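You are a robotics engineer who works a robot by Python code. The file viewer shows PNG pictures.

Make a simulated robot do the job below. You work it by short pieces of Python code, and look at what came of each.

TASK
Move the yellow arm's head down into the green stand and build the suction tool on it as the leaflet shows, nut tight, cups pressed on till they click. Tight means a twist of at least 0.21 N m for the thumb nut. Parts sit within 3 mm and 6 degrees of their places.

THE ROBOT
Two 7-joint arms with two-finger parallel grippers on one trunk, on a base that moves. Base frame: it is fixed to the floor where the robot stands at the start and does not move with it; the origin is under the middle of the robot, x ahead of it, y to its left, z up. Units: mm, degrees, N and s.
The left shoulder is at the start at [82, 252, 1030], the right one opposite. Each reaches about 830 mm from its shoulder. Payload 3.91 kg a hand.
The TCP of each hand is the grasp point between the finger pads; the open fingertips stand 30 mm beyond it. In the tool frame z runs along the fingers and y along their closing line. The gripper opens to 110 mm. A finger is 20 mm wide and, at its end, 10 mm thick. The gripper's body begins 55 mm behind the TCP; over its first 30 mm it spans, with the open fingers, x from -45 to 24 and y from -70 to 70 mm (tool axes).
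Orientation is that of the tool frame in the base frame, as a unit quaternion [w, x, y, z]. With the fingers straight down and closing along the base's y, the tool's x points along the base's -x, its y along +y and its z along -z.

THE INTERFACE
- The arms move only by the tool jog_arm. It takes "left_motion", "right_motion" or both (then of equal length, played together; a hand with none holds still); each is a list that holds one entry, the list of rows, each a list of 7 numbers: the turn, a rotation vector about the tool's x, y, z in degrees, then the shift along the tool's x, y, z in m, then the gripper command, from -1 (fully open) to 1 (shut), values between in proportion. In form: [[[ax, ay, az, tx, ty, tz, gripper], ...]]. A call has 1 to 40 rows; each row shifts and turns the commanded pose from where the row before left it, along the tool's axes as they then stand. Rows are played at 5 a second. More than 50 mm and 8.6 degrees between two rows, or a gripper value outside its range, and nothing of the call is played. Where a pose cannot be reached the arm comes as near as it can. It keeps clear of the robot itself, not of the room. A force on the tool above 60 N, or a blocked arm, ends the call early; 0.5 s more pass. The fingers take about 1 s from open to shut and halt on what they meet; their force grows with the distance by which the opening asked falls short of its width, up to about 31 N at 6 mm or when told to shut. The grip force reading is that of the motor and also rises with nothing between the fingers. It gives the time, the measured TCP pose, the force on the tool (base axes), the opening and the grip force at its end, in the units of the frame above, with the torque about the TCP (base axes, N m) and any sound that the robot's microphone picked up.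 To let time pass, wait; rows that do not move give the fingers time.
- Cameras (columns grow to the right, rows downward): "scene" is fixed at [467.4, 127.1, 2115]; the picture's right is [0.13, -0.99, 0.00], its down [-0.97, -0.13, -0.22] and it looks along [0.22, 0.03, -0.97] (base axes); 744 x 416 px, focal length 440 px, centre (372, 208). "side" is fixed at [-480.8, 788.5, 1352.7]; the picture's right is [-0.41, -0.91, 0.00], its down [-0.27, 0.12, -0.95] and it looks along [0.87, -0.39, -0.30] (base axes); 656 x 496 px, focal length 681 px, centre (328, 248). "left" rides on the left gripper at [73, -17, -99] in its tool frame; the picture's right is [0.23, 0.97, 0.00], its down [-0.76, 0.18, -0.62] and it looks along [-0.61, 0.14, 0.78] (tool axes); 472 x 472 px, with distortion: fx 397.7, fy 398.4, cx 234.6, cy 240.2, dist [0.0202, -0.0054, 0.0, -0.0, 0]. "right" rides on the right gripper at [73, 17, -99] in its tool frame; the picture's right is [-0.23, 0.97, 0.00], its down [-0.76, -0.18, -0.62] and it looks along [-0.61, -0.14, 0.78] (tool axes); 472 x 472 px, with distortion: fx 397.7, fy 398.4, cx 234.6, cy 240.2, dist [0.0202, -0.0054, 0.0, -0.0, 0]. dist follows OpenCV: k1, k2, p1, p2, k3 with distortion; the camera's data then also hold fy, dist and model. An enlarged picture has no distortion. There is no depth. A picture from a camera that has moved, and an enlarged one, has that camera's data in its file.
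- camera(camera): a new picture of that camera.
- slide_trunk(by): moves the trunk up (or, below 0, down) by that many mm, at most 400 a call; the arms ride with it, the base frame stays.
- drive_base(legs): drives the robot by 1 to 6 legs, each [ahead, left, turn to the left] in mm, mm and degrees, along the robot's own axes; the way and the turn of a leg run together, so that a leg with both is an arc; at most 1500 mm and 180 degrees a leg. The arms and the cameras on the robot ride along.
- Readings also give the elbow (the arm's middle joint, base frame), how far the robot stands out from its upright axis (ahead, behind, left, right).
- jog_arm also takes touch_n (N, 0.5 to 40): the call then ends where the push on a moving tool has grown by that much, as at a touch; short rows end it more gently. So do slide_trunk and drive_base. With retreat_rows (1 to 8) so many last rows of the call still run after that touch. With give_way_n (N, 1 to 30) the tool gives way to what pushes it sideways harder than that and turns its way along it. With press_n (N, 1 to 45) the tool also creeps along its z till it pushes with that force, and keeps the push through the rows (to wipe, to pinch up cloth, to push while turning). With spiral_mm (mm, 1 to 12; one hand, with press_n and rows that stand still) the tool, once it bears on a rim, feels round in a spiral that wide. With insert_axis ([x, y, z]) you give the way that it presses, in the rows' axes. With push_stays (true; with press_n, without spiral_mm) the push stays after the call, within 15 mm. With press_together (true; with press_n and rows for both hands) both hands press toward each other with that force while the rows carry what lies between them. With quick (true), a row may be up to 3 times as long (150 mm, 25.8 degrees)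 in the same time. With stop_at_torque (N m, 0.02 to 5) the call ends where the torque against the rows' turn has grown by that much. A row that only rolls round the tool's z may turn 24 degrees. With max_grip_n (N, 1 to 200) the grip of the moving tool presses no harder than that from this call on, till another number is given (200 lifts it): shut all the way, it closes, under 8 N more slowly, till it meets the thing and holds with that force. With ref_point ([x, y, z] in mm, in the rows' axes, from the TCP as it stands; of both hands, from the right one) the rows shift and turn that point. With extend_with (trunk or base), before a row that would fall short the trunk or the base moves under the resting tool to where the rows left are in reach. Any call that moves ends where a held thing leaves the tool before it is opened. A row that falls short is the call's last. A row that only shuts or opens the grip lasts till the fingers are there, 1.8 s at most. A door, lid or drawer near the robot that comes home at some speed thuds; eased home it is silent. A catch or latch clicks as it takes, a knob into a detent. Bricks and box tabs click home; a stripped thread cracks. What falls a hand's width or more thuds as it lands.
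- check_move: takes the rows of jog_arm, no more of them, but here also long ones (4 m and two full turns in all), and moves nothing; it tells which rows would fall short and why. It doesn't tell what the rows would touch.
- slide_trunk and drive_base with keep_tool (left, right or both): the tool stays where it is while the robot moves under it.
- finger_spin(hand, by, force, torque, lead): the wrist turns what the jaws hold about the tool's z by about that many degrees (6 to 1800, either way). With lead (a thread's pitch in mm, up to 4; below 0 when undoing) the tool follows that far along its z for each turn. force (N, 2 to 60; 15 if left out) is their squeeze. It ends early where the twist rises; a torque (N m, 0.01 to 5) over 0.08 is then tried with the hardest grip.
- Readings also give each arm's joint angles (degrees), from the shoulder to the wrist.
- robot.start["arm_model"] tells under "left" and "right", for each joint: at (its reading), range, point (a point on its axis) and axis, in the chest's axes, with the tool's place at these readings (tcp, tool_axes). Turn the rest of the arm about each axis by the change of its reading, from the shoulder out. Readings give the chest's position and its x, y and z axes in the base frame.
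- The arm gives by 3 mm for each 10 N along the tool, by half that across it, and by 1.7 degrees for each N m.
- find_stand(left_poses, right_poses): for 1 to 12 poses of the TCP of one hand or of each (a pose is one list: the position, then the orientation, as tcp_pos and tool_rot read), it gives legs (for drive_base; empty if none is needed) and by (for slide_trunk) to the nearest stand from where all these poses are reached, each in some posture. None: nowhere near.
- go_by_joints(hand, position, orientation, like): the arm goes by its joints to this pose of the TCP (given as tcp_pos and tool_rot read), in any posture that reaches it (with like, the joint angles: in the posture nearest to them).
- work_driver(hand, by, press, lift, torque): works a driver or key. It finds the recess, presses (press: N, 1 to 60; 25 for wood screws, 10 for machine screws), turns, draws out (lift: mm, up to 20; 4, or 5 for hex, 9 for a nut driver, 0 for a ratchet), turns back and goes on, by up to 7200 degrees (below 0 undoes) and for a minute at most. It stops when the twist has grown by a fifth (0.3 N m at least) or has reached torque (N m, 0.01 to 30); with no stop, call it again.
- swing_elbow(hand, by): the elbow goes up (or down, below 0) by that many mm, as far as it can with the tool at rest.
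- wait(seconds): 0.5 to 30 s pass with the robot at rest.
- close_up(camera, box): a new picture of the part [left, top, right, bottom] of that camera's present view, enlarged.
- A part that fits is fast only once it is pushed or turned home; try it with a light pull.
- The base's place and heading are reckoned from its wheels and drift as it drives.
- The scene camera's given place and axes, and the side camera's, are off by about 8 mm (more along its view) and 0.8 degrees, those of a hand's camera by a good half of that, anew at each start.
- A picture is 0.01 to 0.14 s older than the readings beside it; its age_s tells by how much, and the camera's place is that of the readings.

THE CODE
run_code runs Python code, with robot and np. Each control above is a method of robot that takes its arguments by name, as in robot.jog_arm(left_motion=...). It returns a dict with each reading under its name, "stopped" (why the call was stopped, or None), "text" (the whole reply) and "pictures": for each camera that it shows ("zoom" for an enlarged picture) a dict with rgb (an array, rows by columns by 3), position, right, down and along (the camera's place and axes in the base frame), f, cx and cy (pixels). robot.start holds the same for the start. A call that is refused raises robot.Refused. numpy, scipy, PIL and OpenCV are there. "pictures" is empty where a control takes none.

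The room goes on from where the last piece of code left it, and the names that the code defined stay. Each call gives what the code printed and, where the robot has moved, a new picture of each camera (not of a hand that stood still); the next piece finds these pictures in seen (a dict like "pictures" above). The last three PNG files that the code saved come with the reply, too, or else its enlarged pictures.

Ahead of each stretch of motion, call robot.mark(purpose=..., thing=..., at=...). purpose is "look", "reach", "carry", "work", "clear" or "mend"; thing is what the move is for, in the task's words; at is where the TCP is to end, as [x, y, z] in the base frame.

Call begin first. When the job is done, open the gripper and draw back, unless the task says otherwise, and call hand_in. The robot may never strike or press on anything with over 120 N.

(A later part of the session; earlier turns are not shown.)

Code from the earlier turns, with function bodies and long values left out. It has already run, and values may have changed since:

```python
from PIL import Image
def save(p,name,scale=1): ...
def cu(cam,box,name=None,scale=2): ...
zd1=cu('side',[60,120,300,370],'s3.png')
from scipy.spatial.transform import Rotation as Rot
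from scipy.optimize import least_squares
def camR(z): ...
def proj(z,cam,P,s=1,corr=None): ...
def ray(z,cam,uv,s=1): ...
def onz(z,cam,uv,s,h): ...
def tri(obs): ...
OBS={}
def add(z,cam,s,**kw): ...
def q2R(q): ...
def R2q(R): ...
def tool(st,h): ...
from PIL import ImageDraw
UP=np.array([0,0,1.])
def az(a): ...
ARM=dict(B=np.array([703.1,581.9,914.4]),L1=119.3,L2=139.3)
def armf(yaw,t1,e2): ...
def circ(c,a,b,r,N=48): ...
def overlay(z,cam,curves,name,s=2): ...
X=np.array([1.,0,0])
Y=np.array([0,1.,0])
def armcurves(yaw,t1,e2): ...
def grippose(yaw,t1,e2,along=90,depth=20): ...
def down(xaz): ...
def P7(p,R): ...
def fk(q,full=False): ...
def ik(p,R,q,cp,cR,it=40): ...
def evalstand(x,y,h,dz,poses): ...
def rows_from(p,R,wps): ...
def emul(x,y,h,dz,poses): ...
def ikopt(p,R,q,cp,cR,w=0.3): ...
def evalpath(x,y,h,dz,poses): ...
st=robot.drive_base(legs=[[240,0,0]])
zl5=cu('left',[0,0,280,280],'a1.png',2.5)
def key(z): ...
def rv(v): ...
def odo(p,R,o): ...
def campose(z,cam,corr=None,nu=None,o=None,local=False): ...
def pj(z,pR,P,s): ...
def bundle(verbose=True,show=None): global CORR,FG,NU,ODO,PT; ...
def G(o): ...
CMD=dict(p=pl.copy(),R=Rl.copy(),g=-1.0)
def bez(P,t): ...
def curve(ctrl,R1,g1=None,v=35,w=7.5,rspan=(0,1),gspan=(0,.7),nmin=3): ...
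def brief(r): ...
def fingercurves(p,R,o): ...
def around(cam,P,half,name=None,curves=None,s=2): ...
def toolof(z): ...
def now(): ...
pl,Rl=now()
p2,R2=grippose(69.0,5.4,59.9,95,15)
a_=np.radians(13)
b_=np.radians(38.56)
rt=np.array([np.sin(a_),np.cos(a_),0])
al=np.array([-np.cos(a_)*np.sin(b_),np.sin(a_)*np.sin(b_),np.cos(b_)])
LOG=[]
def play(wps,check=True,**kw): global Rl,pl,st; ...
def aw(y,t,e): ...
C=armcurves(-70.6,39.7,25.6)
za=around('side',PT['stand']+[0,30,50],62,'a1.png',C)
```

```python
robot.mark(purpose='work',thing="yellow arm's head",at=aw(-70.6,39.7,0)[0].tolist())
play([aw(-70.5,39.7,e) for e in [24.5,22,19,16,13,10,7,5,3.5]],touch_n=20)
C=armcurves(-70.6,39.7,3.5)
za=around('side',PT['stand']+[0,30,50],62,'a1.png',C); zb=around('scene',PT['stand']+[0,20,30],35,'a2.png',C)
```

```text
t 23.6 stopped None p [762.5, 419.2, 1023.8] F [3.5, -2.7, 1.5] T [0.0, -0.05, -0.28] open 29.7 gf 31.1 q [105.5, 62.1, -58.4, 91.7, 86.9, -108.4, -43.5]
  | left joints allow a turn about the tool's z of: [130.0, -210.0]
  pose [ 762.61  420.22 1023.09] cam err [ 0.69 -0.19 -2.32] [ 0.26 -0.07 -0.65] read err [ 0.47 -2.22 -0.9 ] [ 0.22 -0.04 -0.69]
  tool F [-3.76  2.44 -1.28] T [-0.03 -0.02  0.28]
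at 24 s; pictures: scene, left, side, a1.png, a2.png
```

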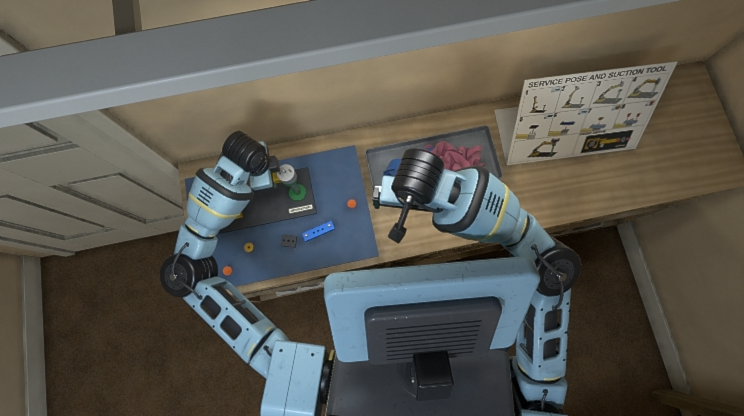

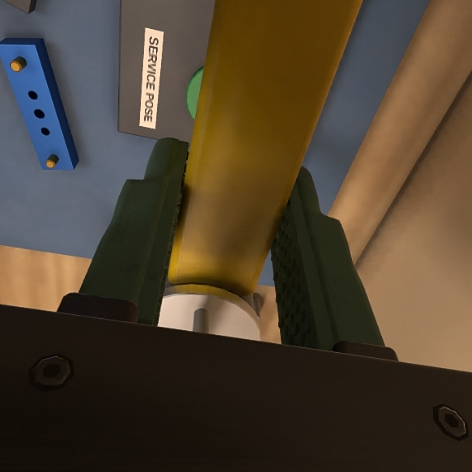

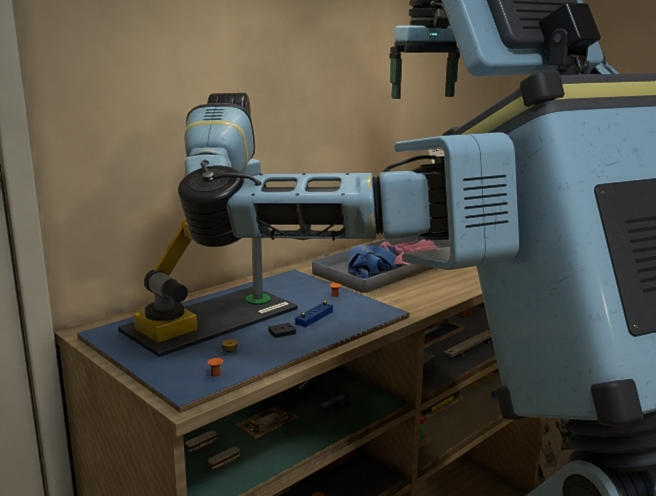

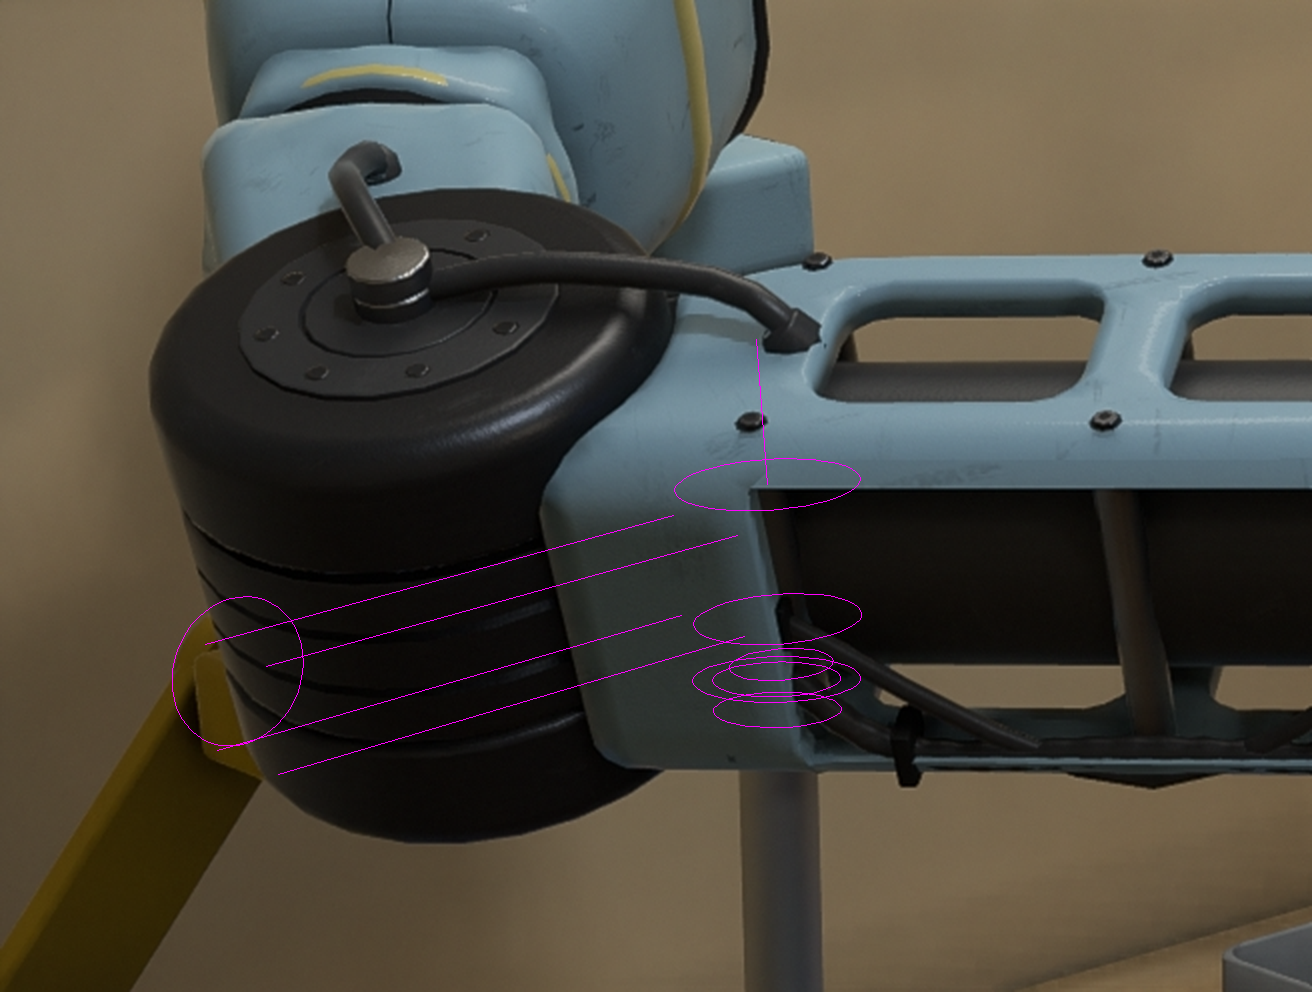

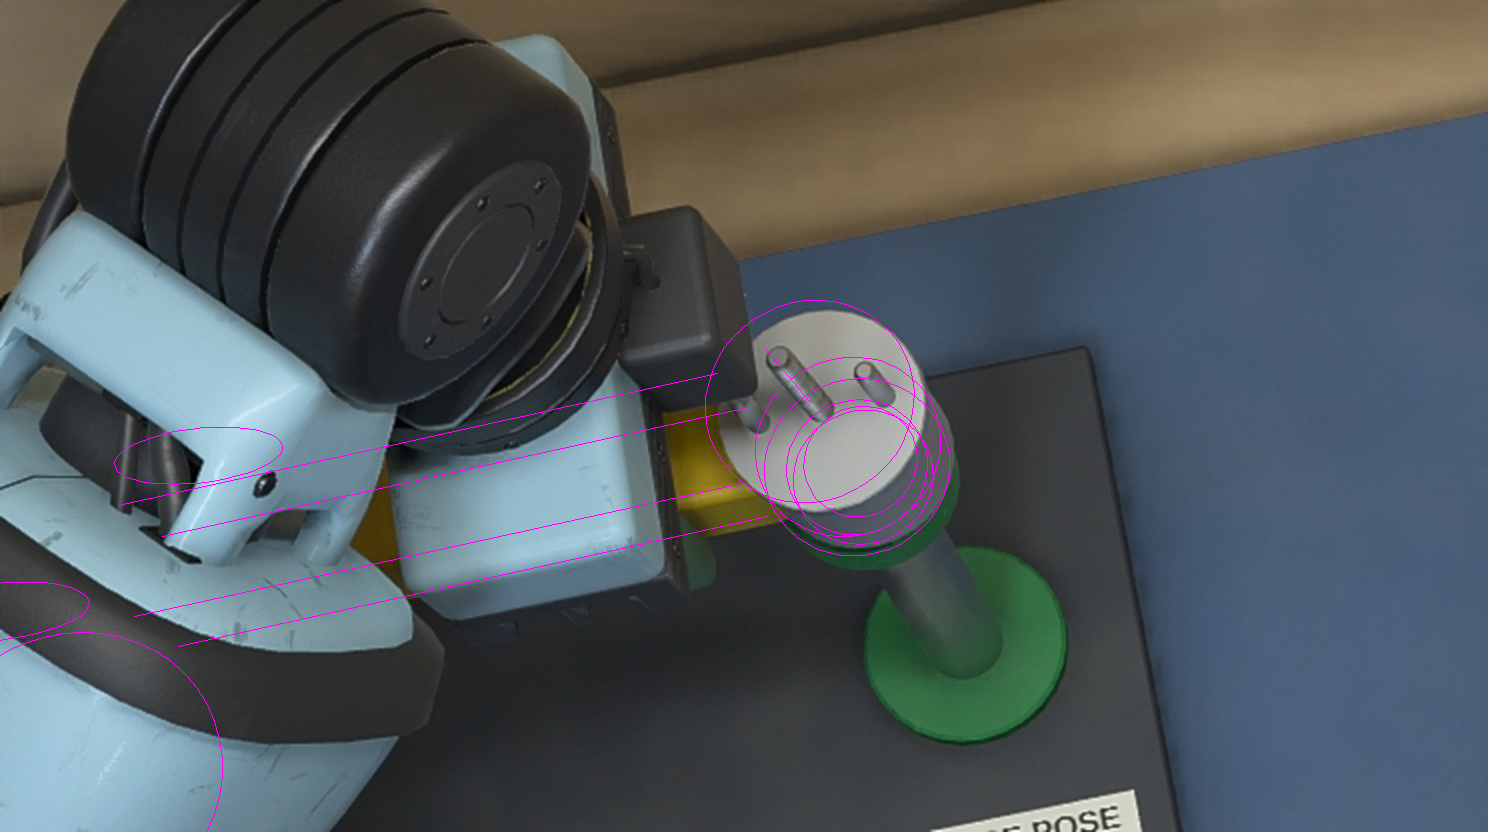

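```python
play([aw(-70.2,39.1,3.2),aw(-69.9,38.4,2.6),aw(-69.7,37.8,2.0),aw(-69.7,37.6,1.6)],touch_n=15)
def headcheck():
    hc=pl+Rl@np.array([-45,0,15-19.5]); S0=PT['stand'].copy(); S0[2]=hc[2]; print('flange by hand',hc,'stand',PT['stand'])
    return around('scene',PT['stand']+[0,20,30],35,'a2.png',[circ(S0,X,Y,22),circ(S0,X,Y,3),circ(S0+38*UP,X,Y,2),circ(PT['foot'],X,Y,26)])
zb=headcheck()
```

```text
t 24.7 stopped None p [765.2, 421.5, 1022.7] F [4.0, -8.5, 0.3] T [-0.34, -0.23, -0.36] open 29.8 gf 31.2 q [108.2, 62.1, -62.0, 91.2, 87.3, -107.9, -42.9]
  | left joints allow a turn about the tool's z of: [130.0, -210.0]
  pose [ 764.58  420.7  1022.9 ] cam err [ 0.66 -4.96 -1.23] [-0.5  -0.19 -0.7 ] read err [ 1.9  -3.36 -1.62] [-0.51 -0.15 -0.83]
  tool F [-9.35  0.93  0.05] T [-0.09 -0.4   0.36]
flange by hand [ 779.57  378.48 1029.07] stand [777.14 377.89 980.93]
at 25 s; pictures: scene, side, a2.png
```

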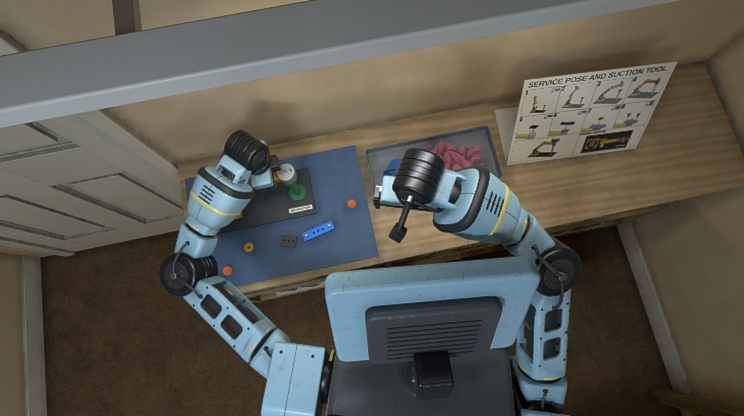

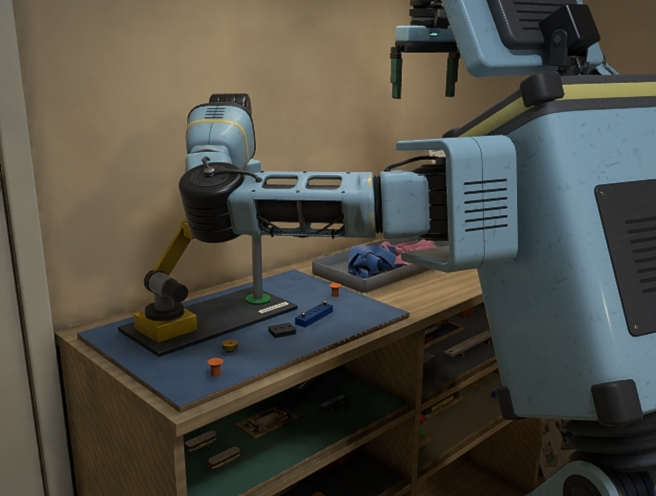

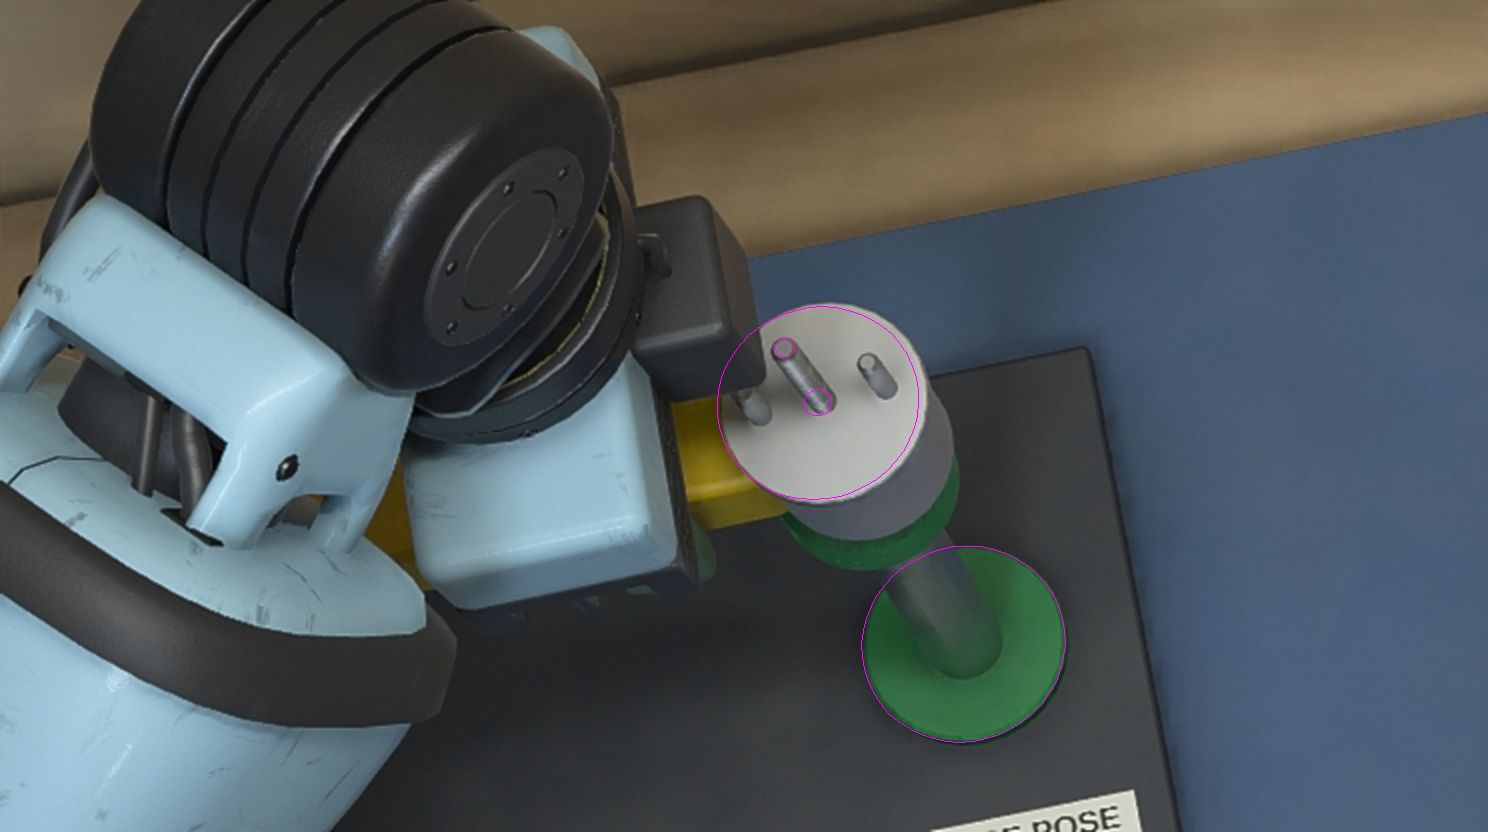

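```python
pc=CMD['p'].copy(); w=[]
for i in range(1,12):
    R=aw(-69.8,37.6,max(0,1.6-0.3*i))[1]; w.append((pc-UP*1.2*i+az(-70)*min(i,5)*0.2,R,1.0))
play(w,touch_n=14); zb=headcheck()
```

```text
t 27.3 stopped stopped in row 10 (left hand): the force on the tool changed by as much as was asked; the commanded pose now lies on the row's line, as far along as the tool got p [765.1, 421.6, 1020.8] F [0.8, -3.6, 1.8] T [-0.32, -0.02, -0.22] open 29.8 gf 31.0 q [108.3, 61.3, -62.3, 90.9, 86.0, -109.1, -42.6]
  | left joints allow a turn about the tool's z of: [130.0, -210.0]
  | stopped in row 10 (left hand): the force on the tool changed by as much as was asked; the commanded pose now lies on the row's line, as far along as the tool got
  pose [ 765.11  421.87 1021.36] cam err [ 1.48 -1.78 10.79] [-0.46 -0.14 -0.57] read err [ 1.46 -2.32  9.68] [-0.38 -0.15 -0.57]
  tool F [-3.67 -0.46 -1.77] T [ 0.09 -0.31  0.22]
flange by hand [ 780.22  379.52 1026.21] stand [777.14 377.89 980.93]
at 27 s; pictures: scene, side, a2.png
```

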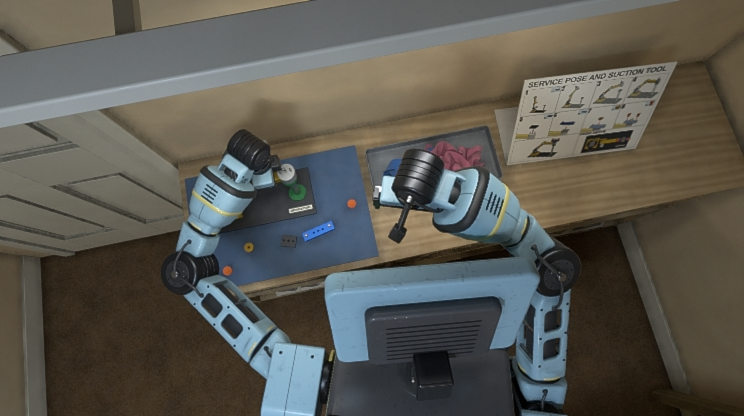

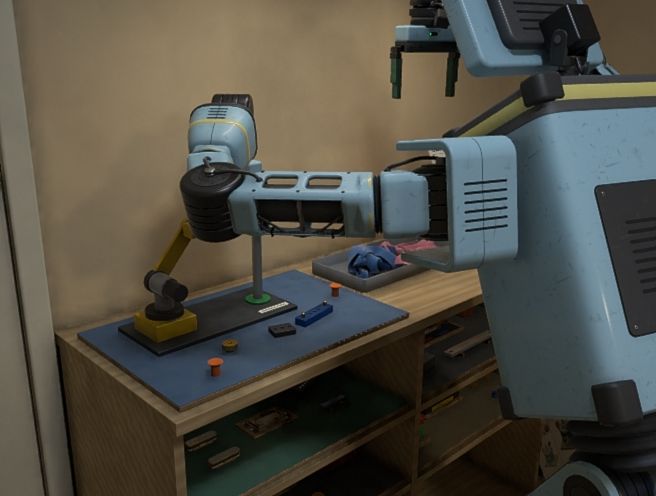

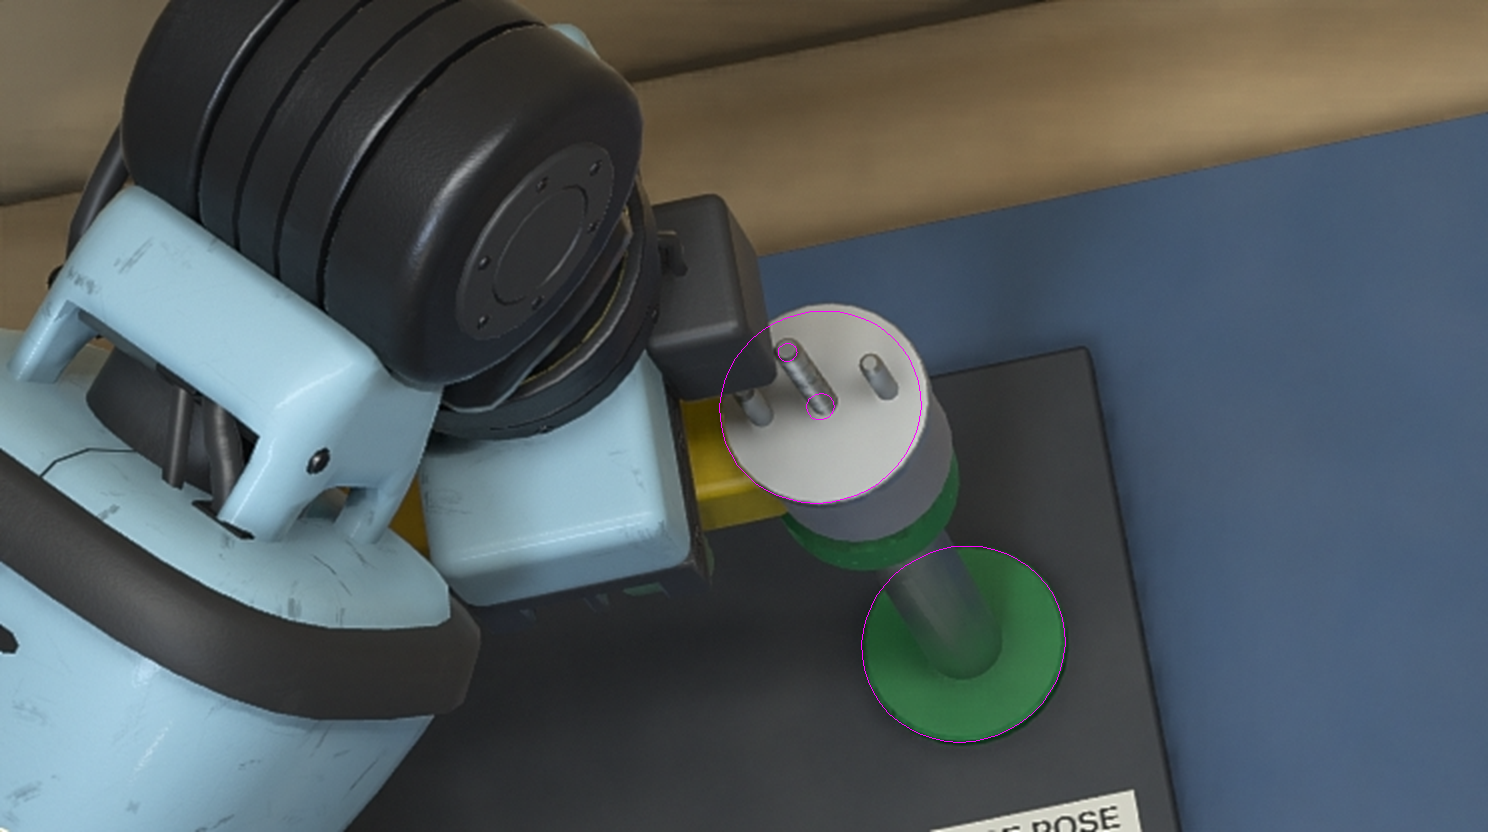

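```python
def crop(z,cam,P,half,name,curves=(),s=10,gain=1.6):
    u=proj(z,cam,np.array(P,float)); x0,y0=int(u[0]-half),int(u[1]-half)
    im=Image.fromarray(np.clip(np.asarray(z['rgb'])*float(gain),0,255).astype(np.uint8)).crop((x0,y0,x0+2*half,y0+2*half)).resize((2*half*s,2*half*s),Image.BICUBIC); d=ImageDraw.Draw(im)
    for c in curves:
        for q in (proj(z,cam,np.array(c))-[x0,y0])*s: d.ellipse([q[0]-1,q[1]-1,q[0]+1,q[1]+1],fill=(255,0,255))
    im.save(name); return x0,y0
S0=PT['stand']
crop(zl5,'left',S0,50,'a1.png',[circ(S0,X,Y,21),circ(S0,X,Y,18),circ(S0-3*UP,X,Y,15.5),circ(S0-6*UP,X,Y,15.5)])
crop(zd1,'side',S0,30,'a2.png',[circ(S0,X,Y,21),circ(S0-3*UP,X,Y,15.5),circ(S0-14*UP,X,Y,21)],s=16,gain=2)
zh=OBS['studtip'][2][0]; el,f,l,n=armf(69,5.4,59.9); h=PT['studbase']
crop(zh,'side',h-35*n,100,'a3.png',[circ(h-36*n,f,l,21),circ(h-45*n,f,l,15),circ(h-48*n,f,l,13)],s=5,gain=3)
```

```text
at 27 s; pictures: a1.png, a2.png, a3.png
```

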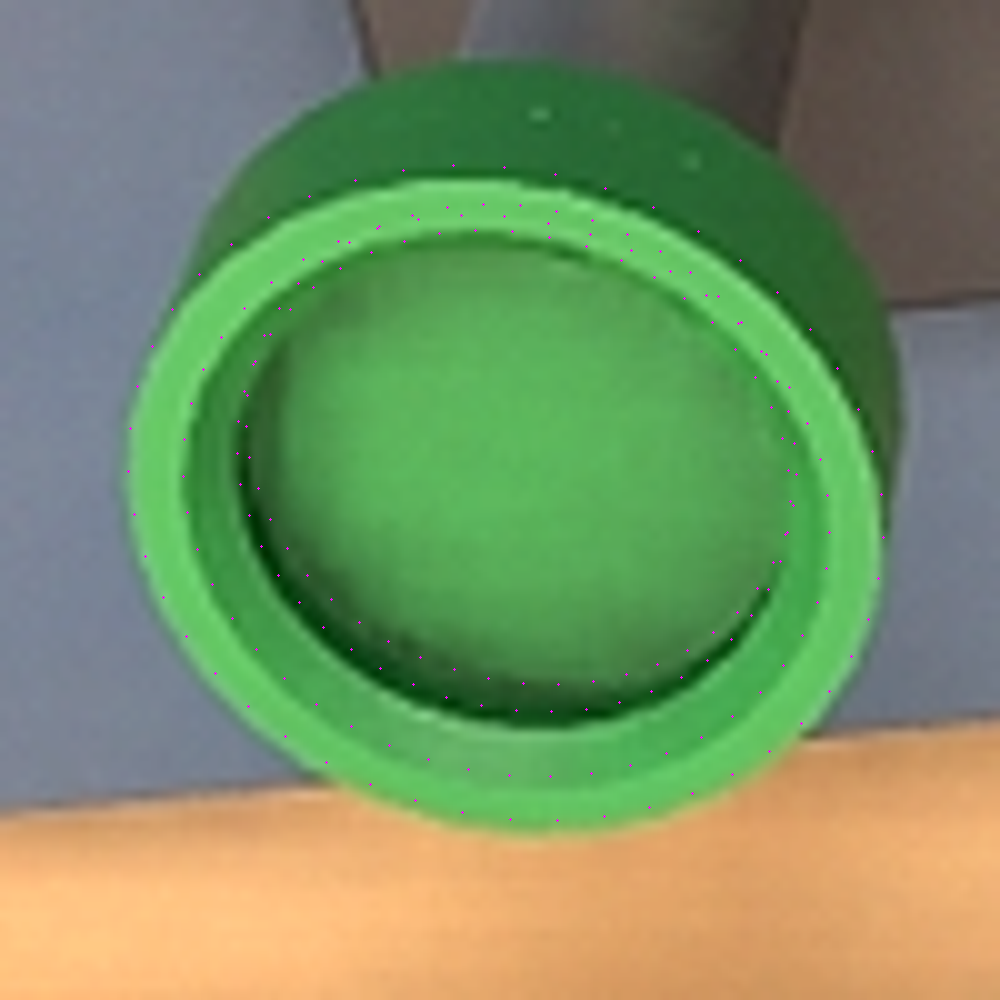

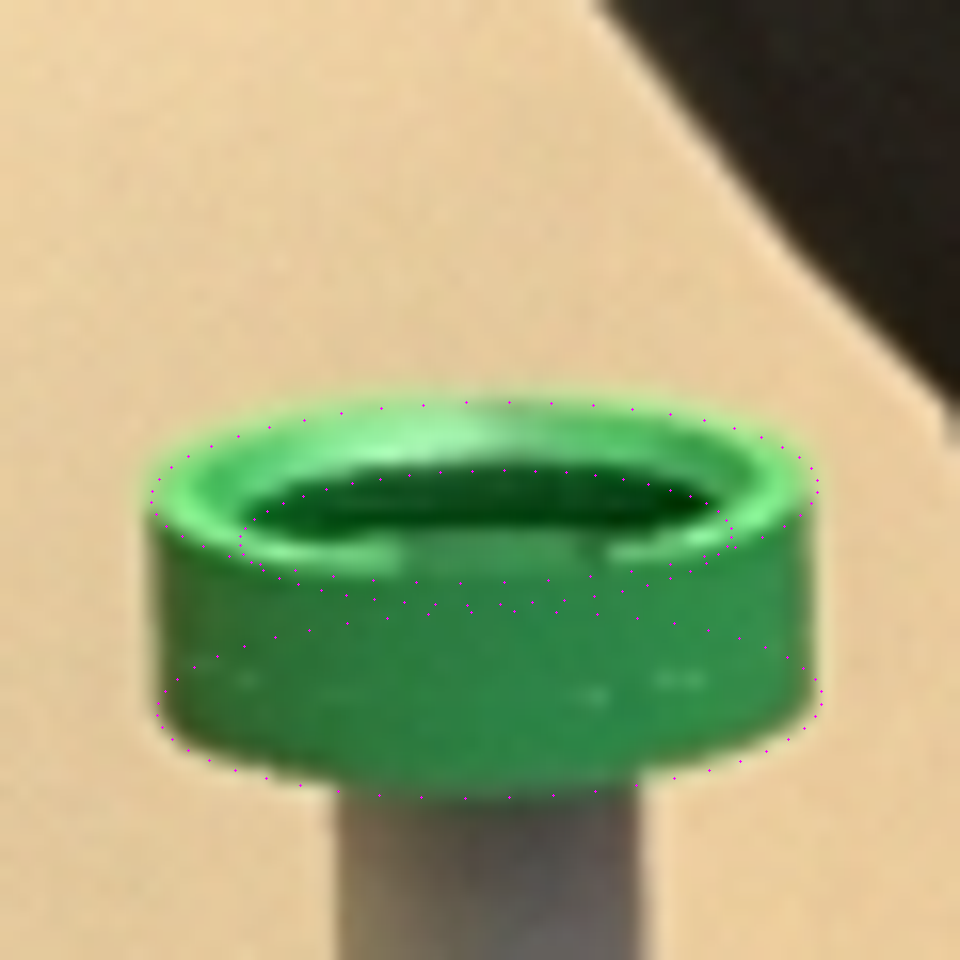

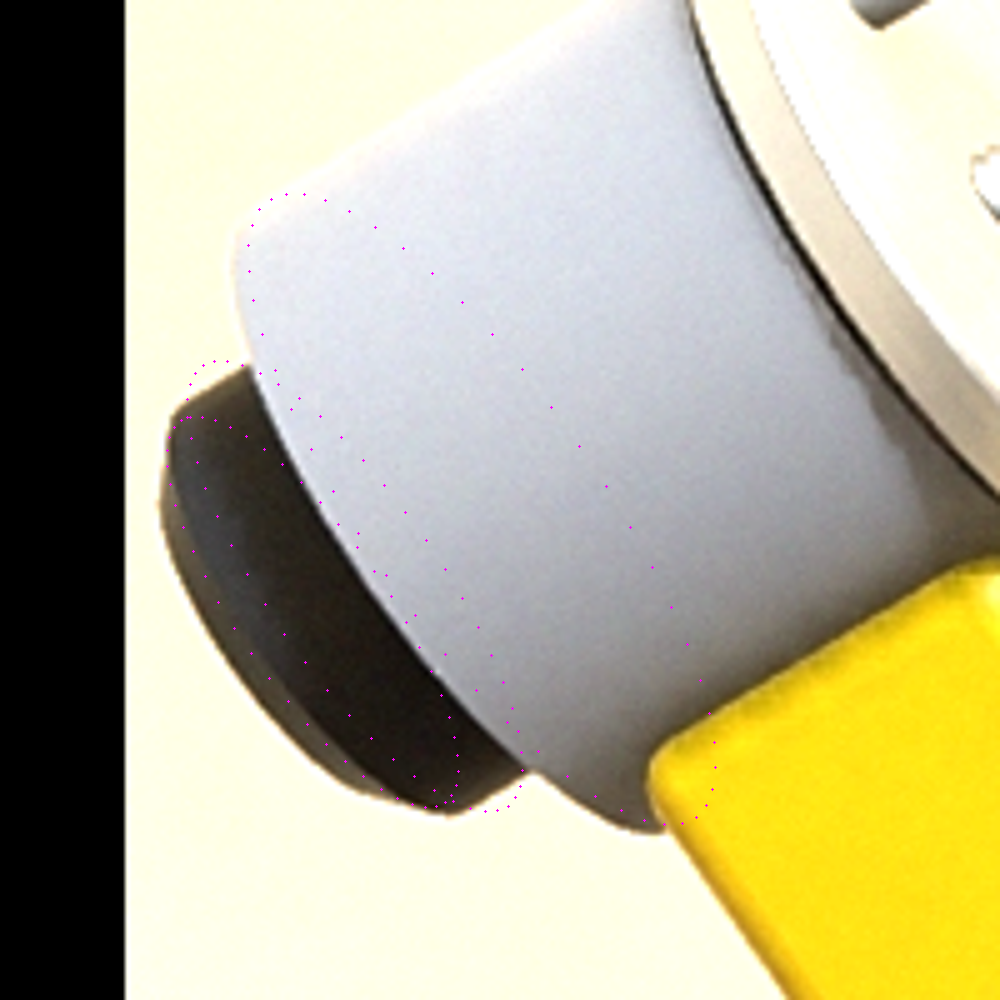

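```python
zl9=cu('left',[60,60,400,400],'a1.png',2.5)
zl10=cu('left',[0,0,200,200]); overlay(zl10,'left',[circ(PT[k],X,Y,1.5) for k in('bL','bC','bR','nL','nR','lFL','lNR')],'a2.png',2.5)
za=around('side',PT['stand']+[0,30,0],42,'a3.png',armcurves(-70.6,39.7,0))
```

```text
at 27 s; pictures: a1.png, a2.png, a3.png
```

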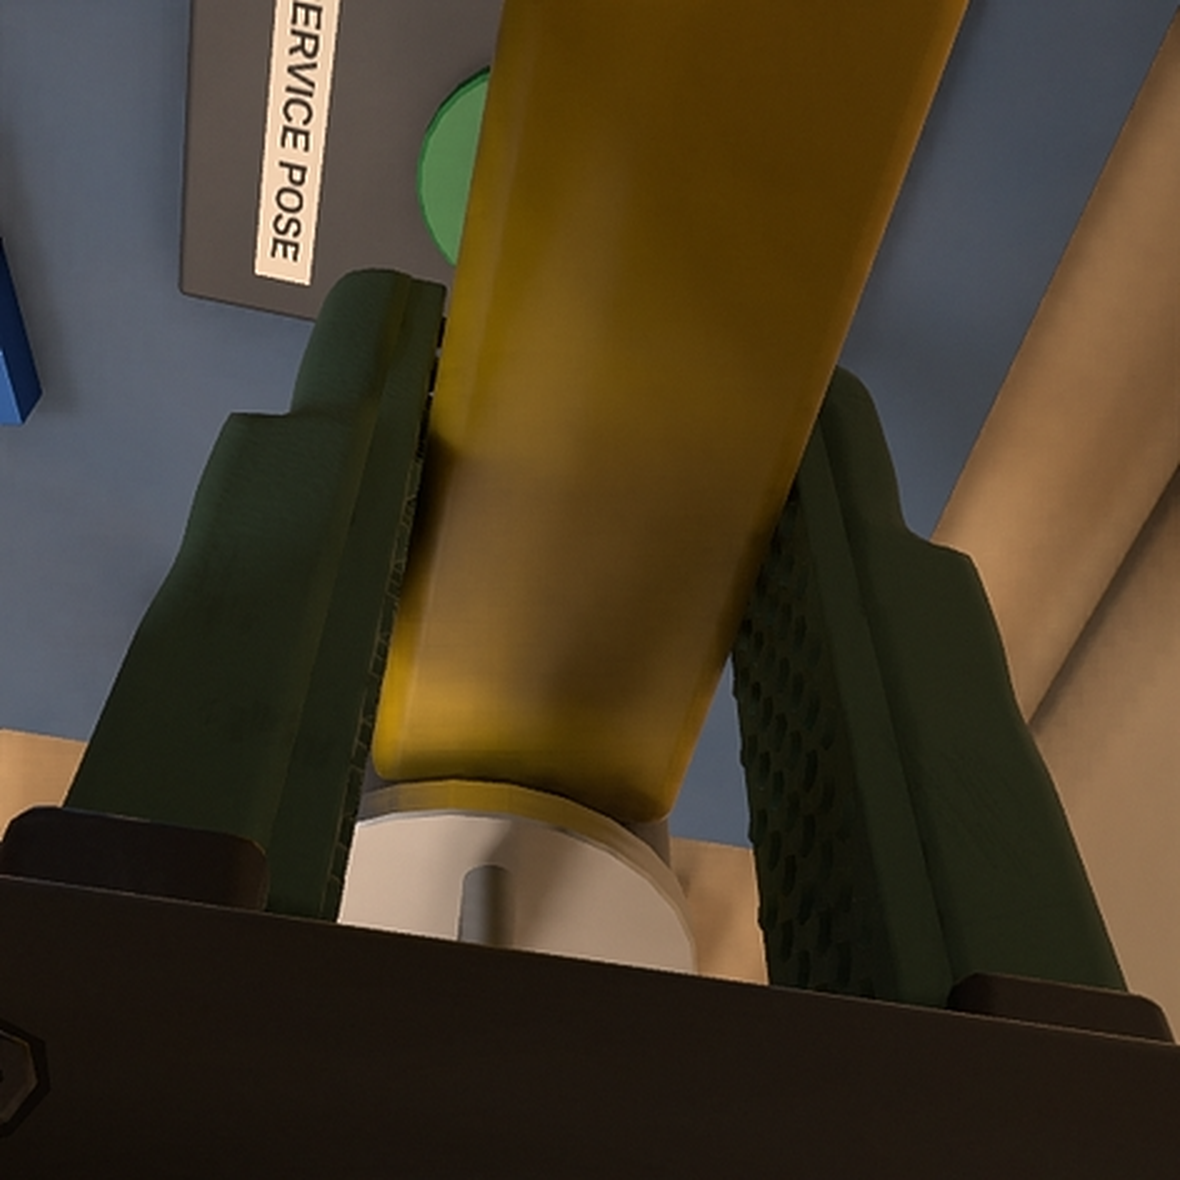

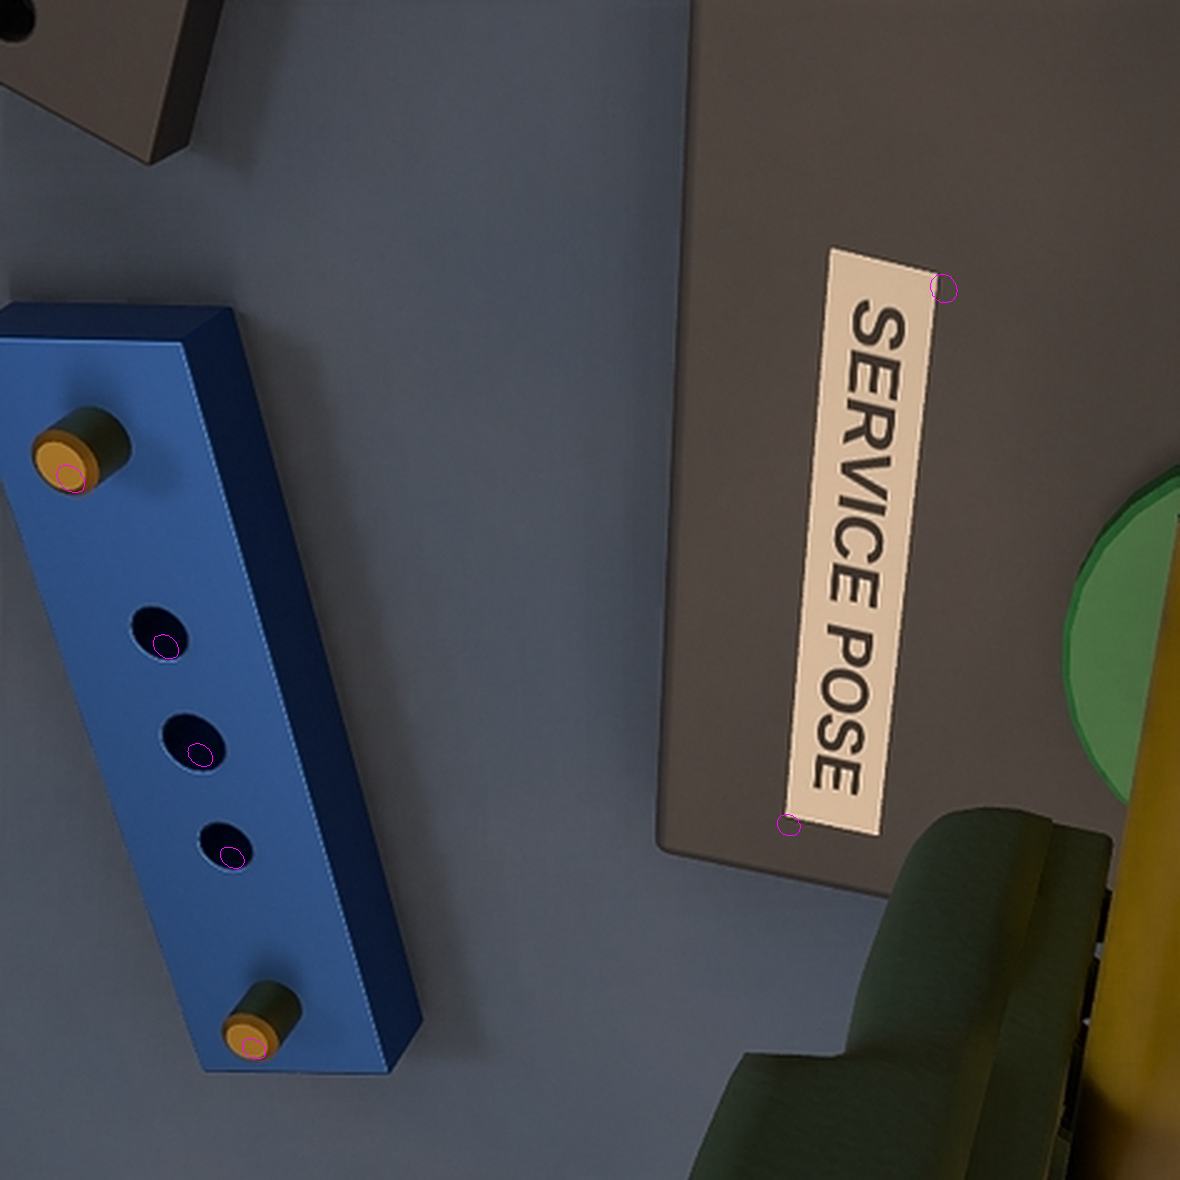

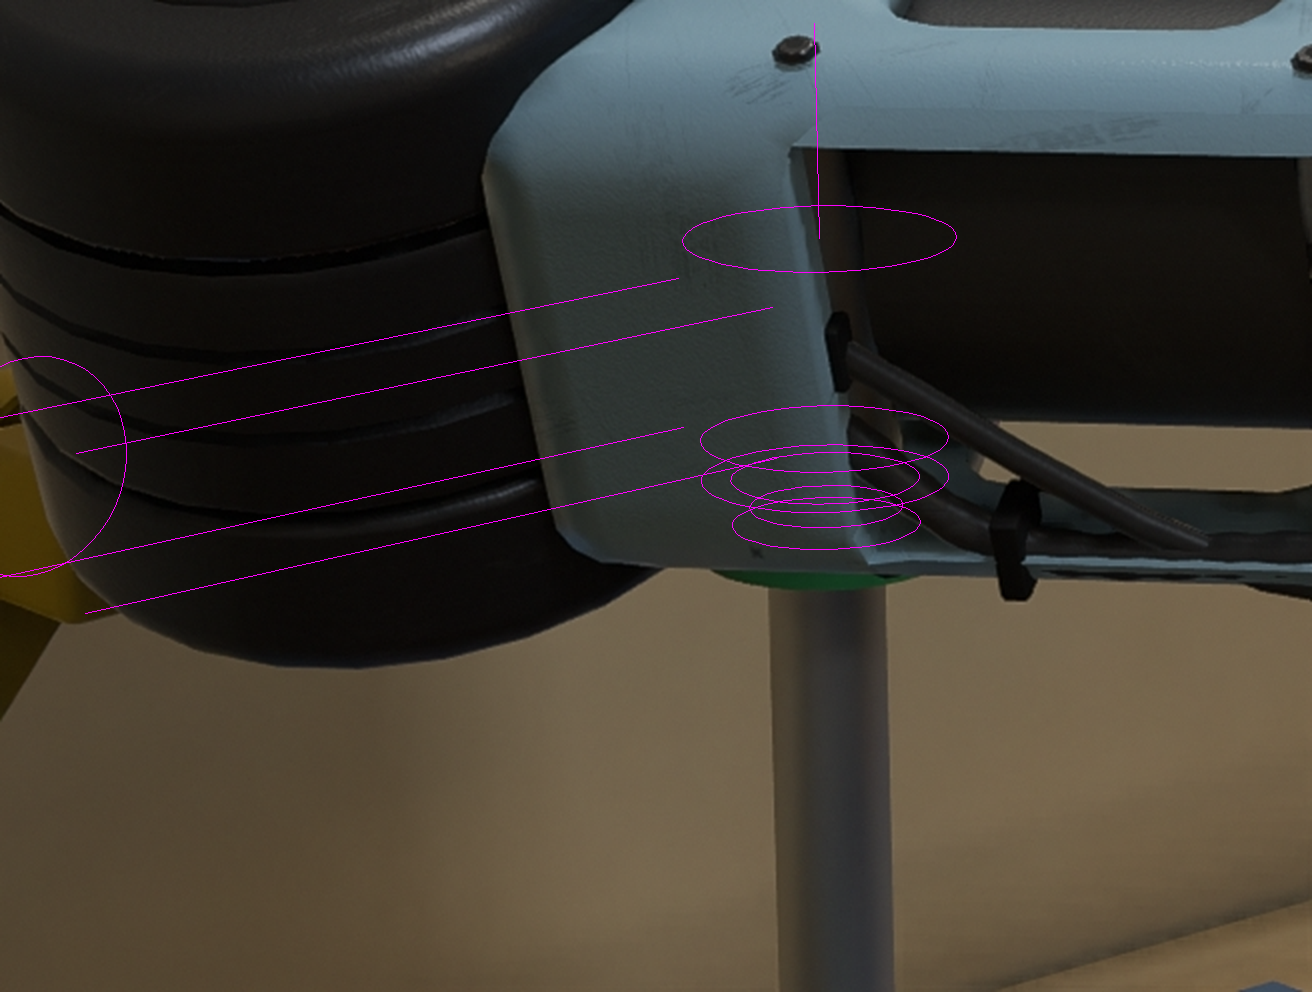

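```python
ob=dict(nL=(61.5,465.5),bL=(160,634),bC=(194.5,742.5),bR=(226.5,847),nR=(247.5,1040.5),lFL=(940,274),lNR=(785,816))
add(zl10,'left',2.5,**ob)
def resect(z,ob,s,sg=(2,2,2,.2,.2,.2)):
    def f(x):
        cp=campose(z,'left',nu={key(z):x}); return np.r_[np.concatenate([pj(z,cp,PT[k],s)-uv for k,uv in ob.items()]),x/np.array(sg)]
    r=least_squares(f,np.zeros(6)); return r.x,camR(z)@r.x[:3],r.fun
print(resect(zl10,ob,2.5), toolof(zl10)[0])
bundle(show=['stand','bC','pC','pL','pR','nL','nR','studbase','matNR'])
print(tri([(zl9,'left',(488,886),2.5),(zb,'scene',(760,414),2)]))
```

```text
(array([ 0.86,  0.54,  1.69, -0.05, -0.12, -0.09]), array([ 1.53, -0.79, -0.97]), array([ 1.13, -0.39, -0.94,  0.56, -0.69,  1.26, -0.52,  0.11,  0.48, -0.94,  0.31,  0.1 ,  0.14, -0.72,  0.43,  0.27,  0.85, -0.23, -0.6 , -0.47])) [ 765.12  422.14 1021.91]
cost 37.382529127308885 358 FG [ 9.71  0.81 29.04] odo [-1.5   0.49 -0.08] [-0.59  0.29 -0.1  -0.06  0.49 -0.31  0.12 -0.16 -0.28 -0.44  0.25  0.51 -0.34 -0.14  0.14 -0.14  0.37 -0.11 -0.49  0.13 -0.25  0.05 -0.13  0.2  -0.01  0.24
 -0.69 -0.05 -0.09 -1.13 -0.17 -0.54 -0.52  0.02  0.31  0.11]
scene [ 6.61  4.6  -7.08 -0.08  0.52  0.23]
side [ 3.5  -2.76 -2.03 -0.3  -0.04 -0.52]
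left [ 0.73 -0.56 10.69  0.09 -0.02  0.11]
right [ 0.61  0.51  2.27 -0.02  0.09 -0.07]
[ 324.1  395.2 1220.7] [ 0.16 -0.14  0.33  0.07  0.02 -0.04]
[ 325.3  396.  1317.7] [-0.05 -0.09  0.01  0.06 -0.08  0.02]
[ 354.    82.6 1264.7] [ 0.11  0.13  0.3  -0.01 -0.02  0.01]
[ 356.9   82.5 1362.3] [-0.02 -0.14 -0.22  0.02  0.03 -0.01]
[ 568.5  396.  1318. ] [ 0.44  0.88 -0.21 -0.11  0.06  0.12]
[ 673.   457.8 1136.3] [ 0.4   0.13  0.09 -0.06  0.03  0.  ]
[ 724.4  486.1 1120. ] [ 0.02  0.27  0.36 -0.04  0.01 -0.02]
stand [776.68 378.45 981.07] [1.7, 0.8, 0.7]
bC [667.35 297.73 826.95] [0.3, 0.3, 0.6, 0.2, 0.5, 0.7]
pC [626.82 380.67 822.82] [0.2, 0.3, 0.2, 0.3]
pL [626.41 394.7  822.82] [0.4, 0.4, 0.3, 0.2]
pR [627.31 366.67 822.87] [0.3, 0.2, 0.2, 0.0]
nL [647.96 329.25 836.79] [0.1, 0.4, 0.6, 0.4, 0.3]
nR [686.56 266.14 836.73] [0.4, 0.3, 0.3, 0.5, 0.4, 0.6]
studbase [ 728.44  642.61 1161.79] [1.9, 1.1, 1.8]
matNR [618.23 108.45 810.97] [0.6, 0.7, 0.4]
[ 773.1   391.06 1026.8 ]
at 27 s; pictures: none, as the robot has not moved
```

```python
robot.mark(purpose='look',thing="yellow arm's head in the green stand",at=pl.tolist())
print(st['left_elbow']); st=robot.swing_elbow(hand='left',by=90); brief(st); print(st['left_elbow'], now()[0])
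S0=PT['stand']
za=around('side',S0+[0,10,25],42,'a3.png',[circ(S0,X,Y,21),circ(S0+5*UP,X,Y,21),circ(S0+42*UP,X,Y,22.5)])
```

```text
[492.6, 531.4, 1109.6]
t 29.0 stopped None p [764.9, 421.8, 1020.7] F [2.6, -4.2, 1.3] T [-0.42, 0.06, -0.21] open 29.8 gf 30.8 q [144.5, 62.0, -112.9, 91.1, 102.4, -90.8, -43.8]
[476.3, 533.5, 1196.3] [ 765.16  421.87 1021.06]
at 29 s; pictures: scene, side, a3.png
```

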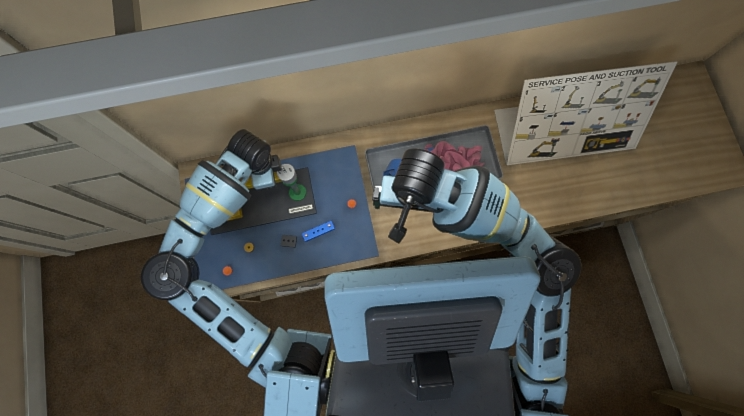

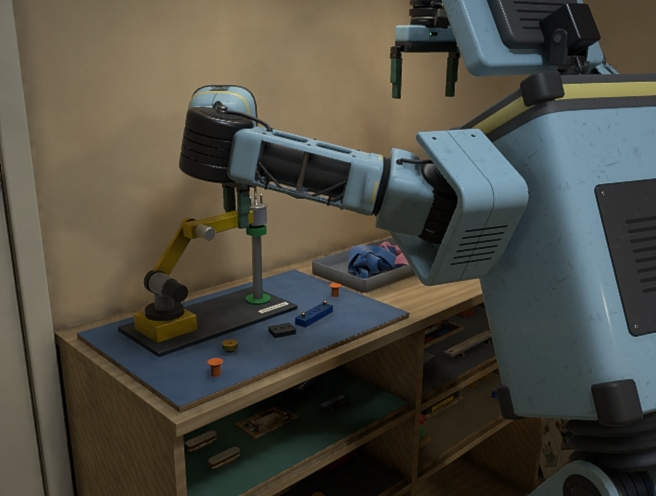

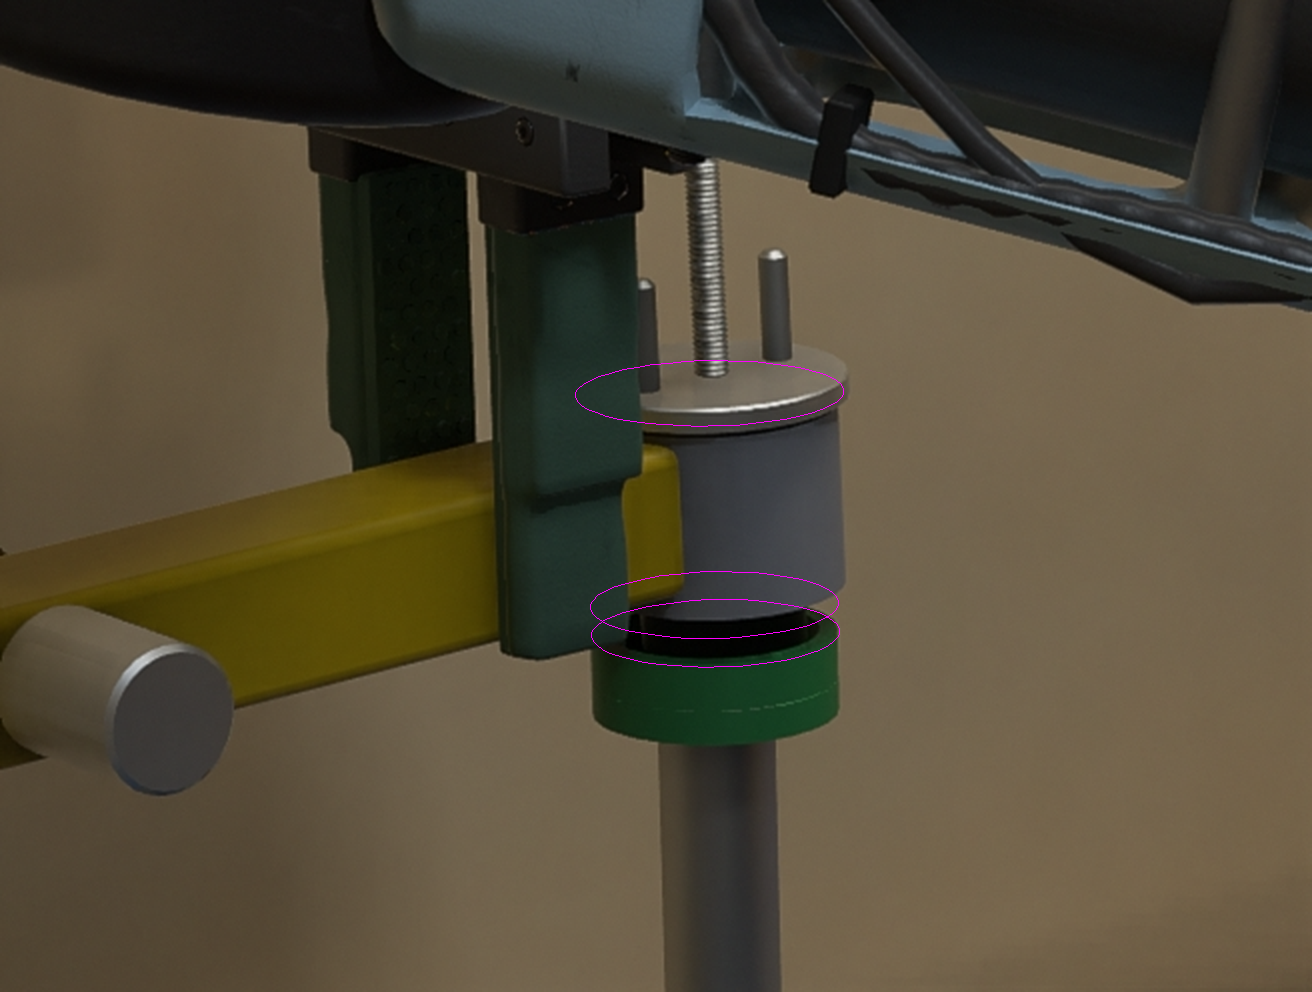

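```python
from scipy.ndimage import map_coordinates,gaussian_filter
def edgefit(z,a,b,s,half=5,n=30,ch=None):
    im=np.asarray(z['rgb']).astype(float); a=np.array(a,float)/s;b=np.array(b,float)/s; d=(b-a)/np.linalg.norm(b-a); nn=np.array([-d[1],d[0]]); P=[]
    ts=np.arange(-half,half,.1)
    for u in np.linspace(0,1,n):
        q=a+(b-a)*u+ts[:,None]*nn; v=np.stack([map_coordinates(im[...,c],[q[:,1]-.5,q[:,0]-.5],order=1) for c in range(3)],1)
        g=np.linalg.norm(gaussian_filter(v,(8,0),order=(1,0)),axis=1); P.append(q[g.argmax()])
    P=np.array(P); c=P.mean(0); v=np.linalg.svd(P-c)[2]; t=(P-c)@v[0]
    return (c+t[0]*v[0])*s,(c+t[-1]*v[0])*s,((P-c)@v[1]).std()*s
e=edgefit(za,(245,705),(490,642),2); print(e)
l=az(19.6); pts=[]
for uv in e[:2]:
    p,d=ray(za,'side',uv,2); pts.append(p+d*((ARM['B']-15*l-p)@l)/(d@l))
d=pts[1]-pts[0]; print(pts,np.degrees(np.arcsin(d[2]/np.linalg.norm(d))))
el,f,l,n=armf(69,5.4,59.9); h=PT['studbase']
crop(zh,'side',h-44*n,70,'a1.png',[circ(h-37*n,f,l,21.5),circ(h-47.3*n,f,l,14),circ(h-50*n,f,l,11.3)],s=7,gain=2)
crop(za,'side',S0+5*UP,90,'a2.png',[],s=6,gain=2.2)
cu('scene',[622,68,662,108],'a3.png')
```

```text
(array([245.46, 706.78]), array([490.32, 643.24]), np.float64(0.11895949183132548))
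[array([728.08, 472.96, 991.76]), array([744.26, 427.51, 993.12])] 1.6105959048138596
at 29 s; pictures: a1.png, a2.png, a3.png
```

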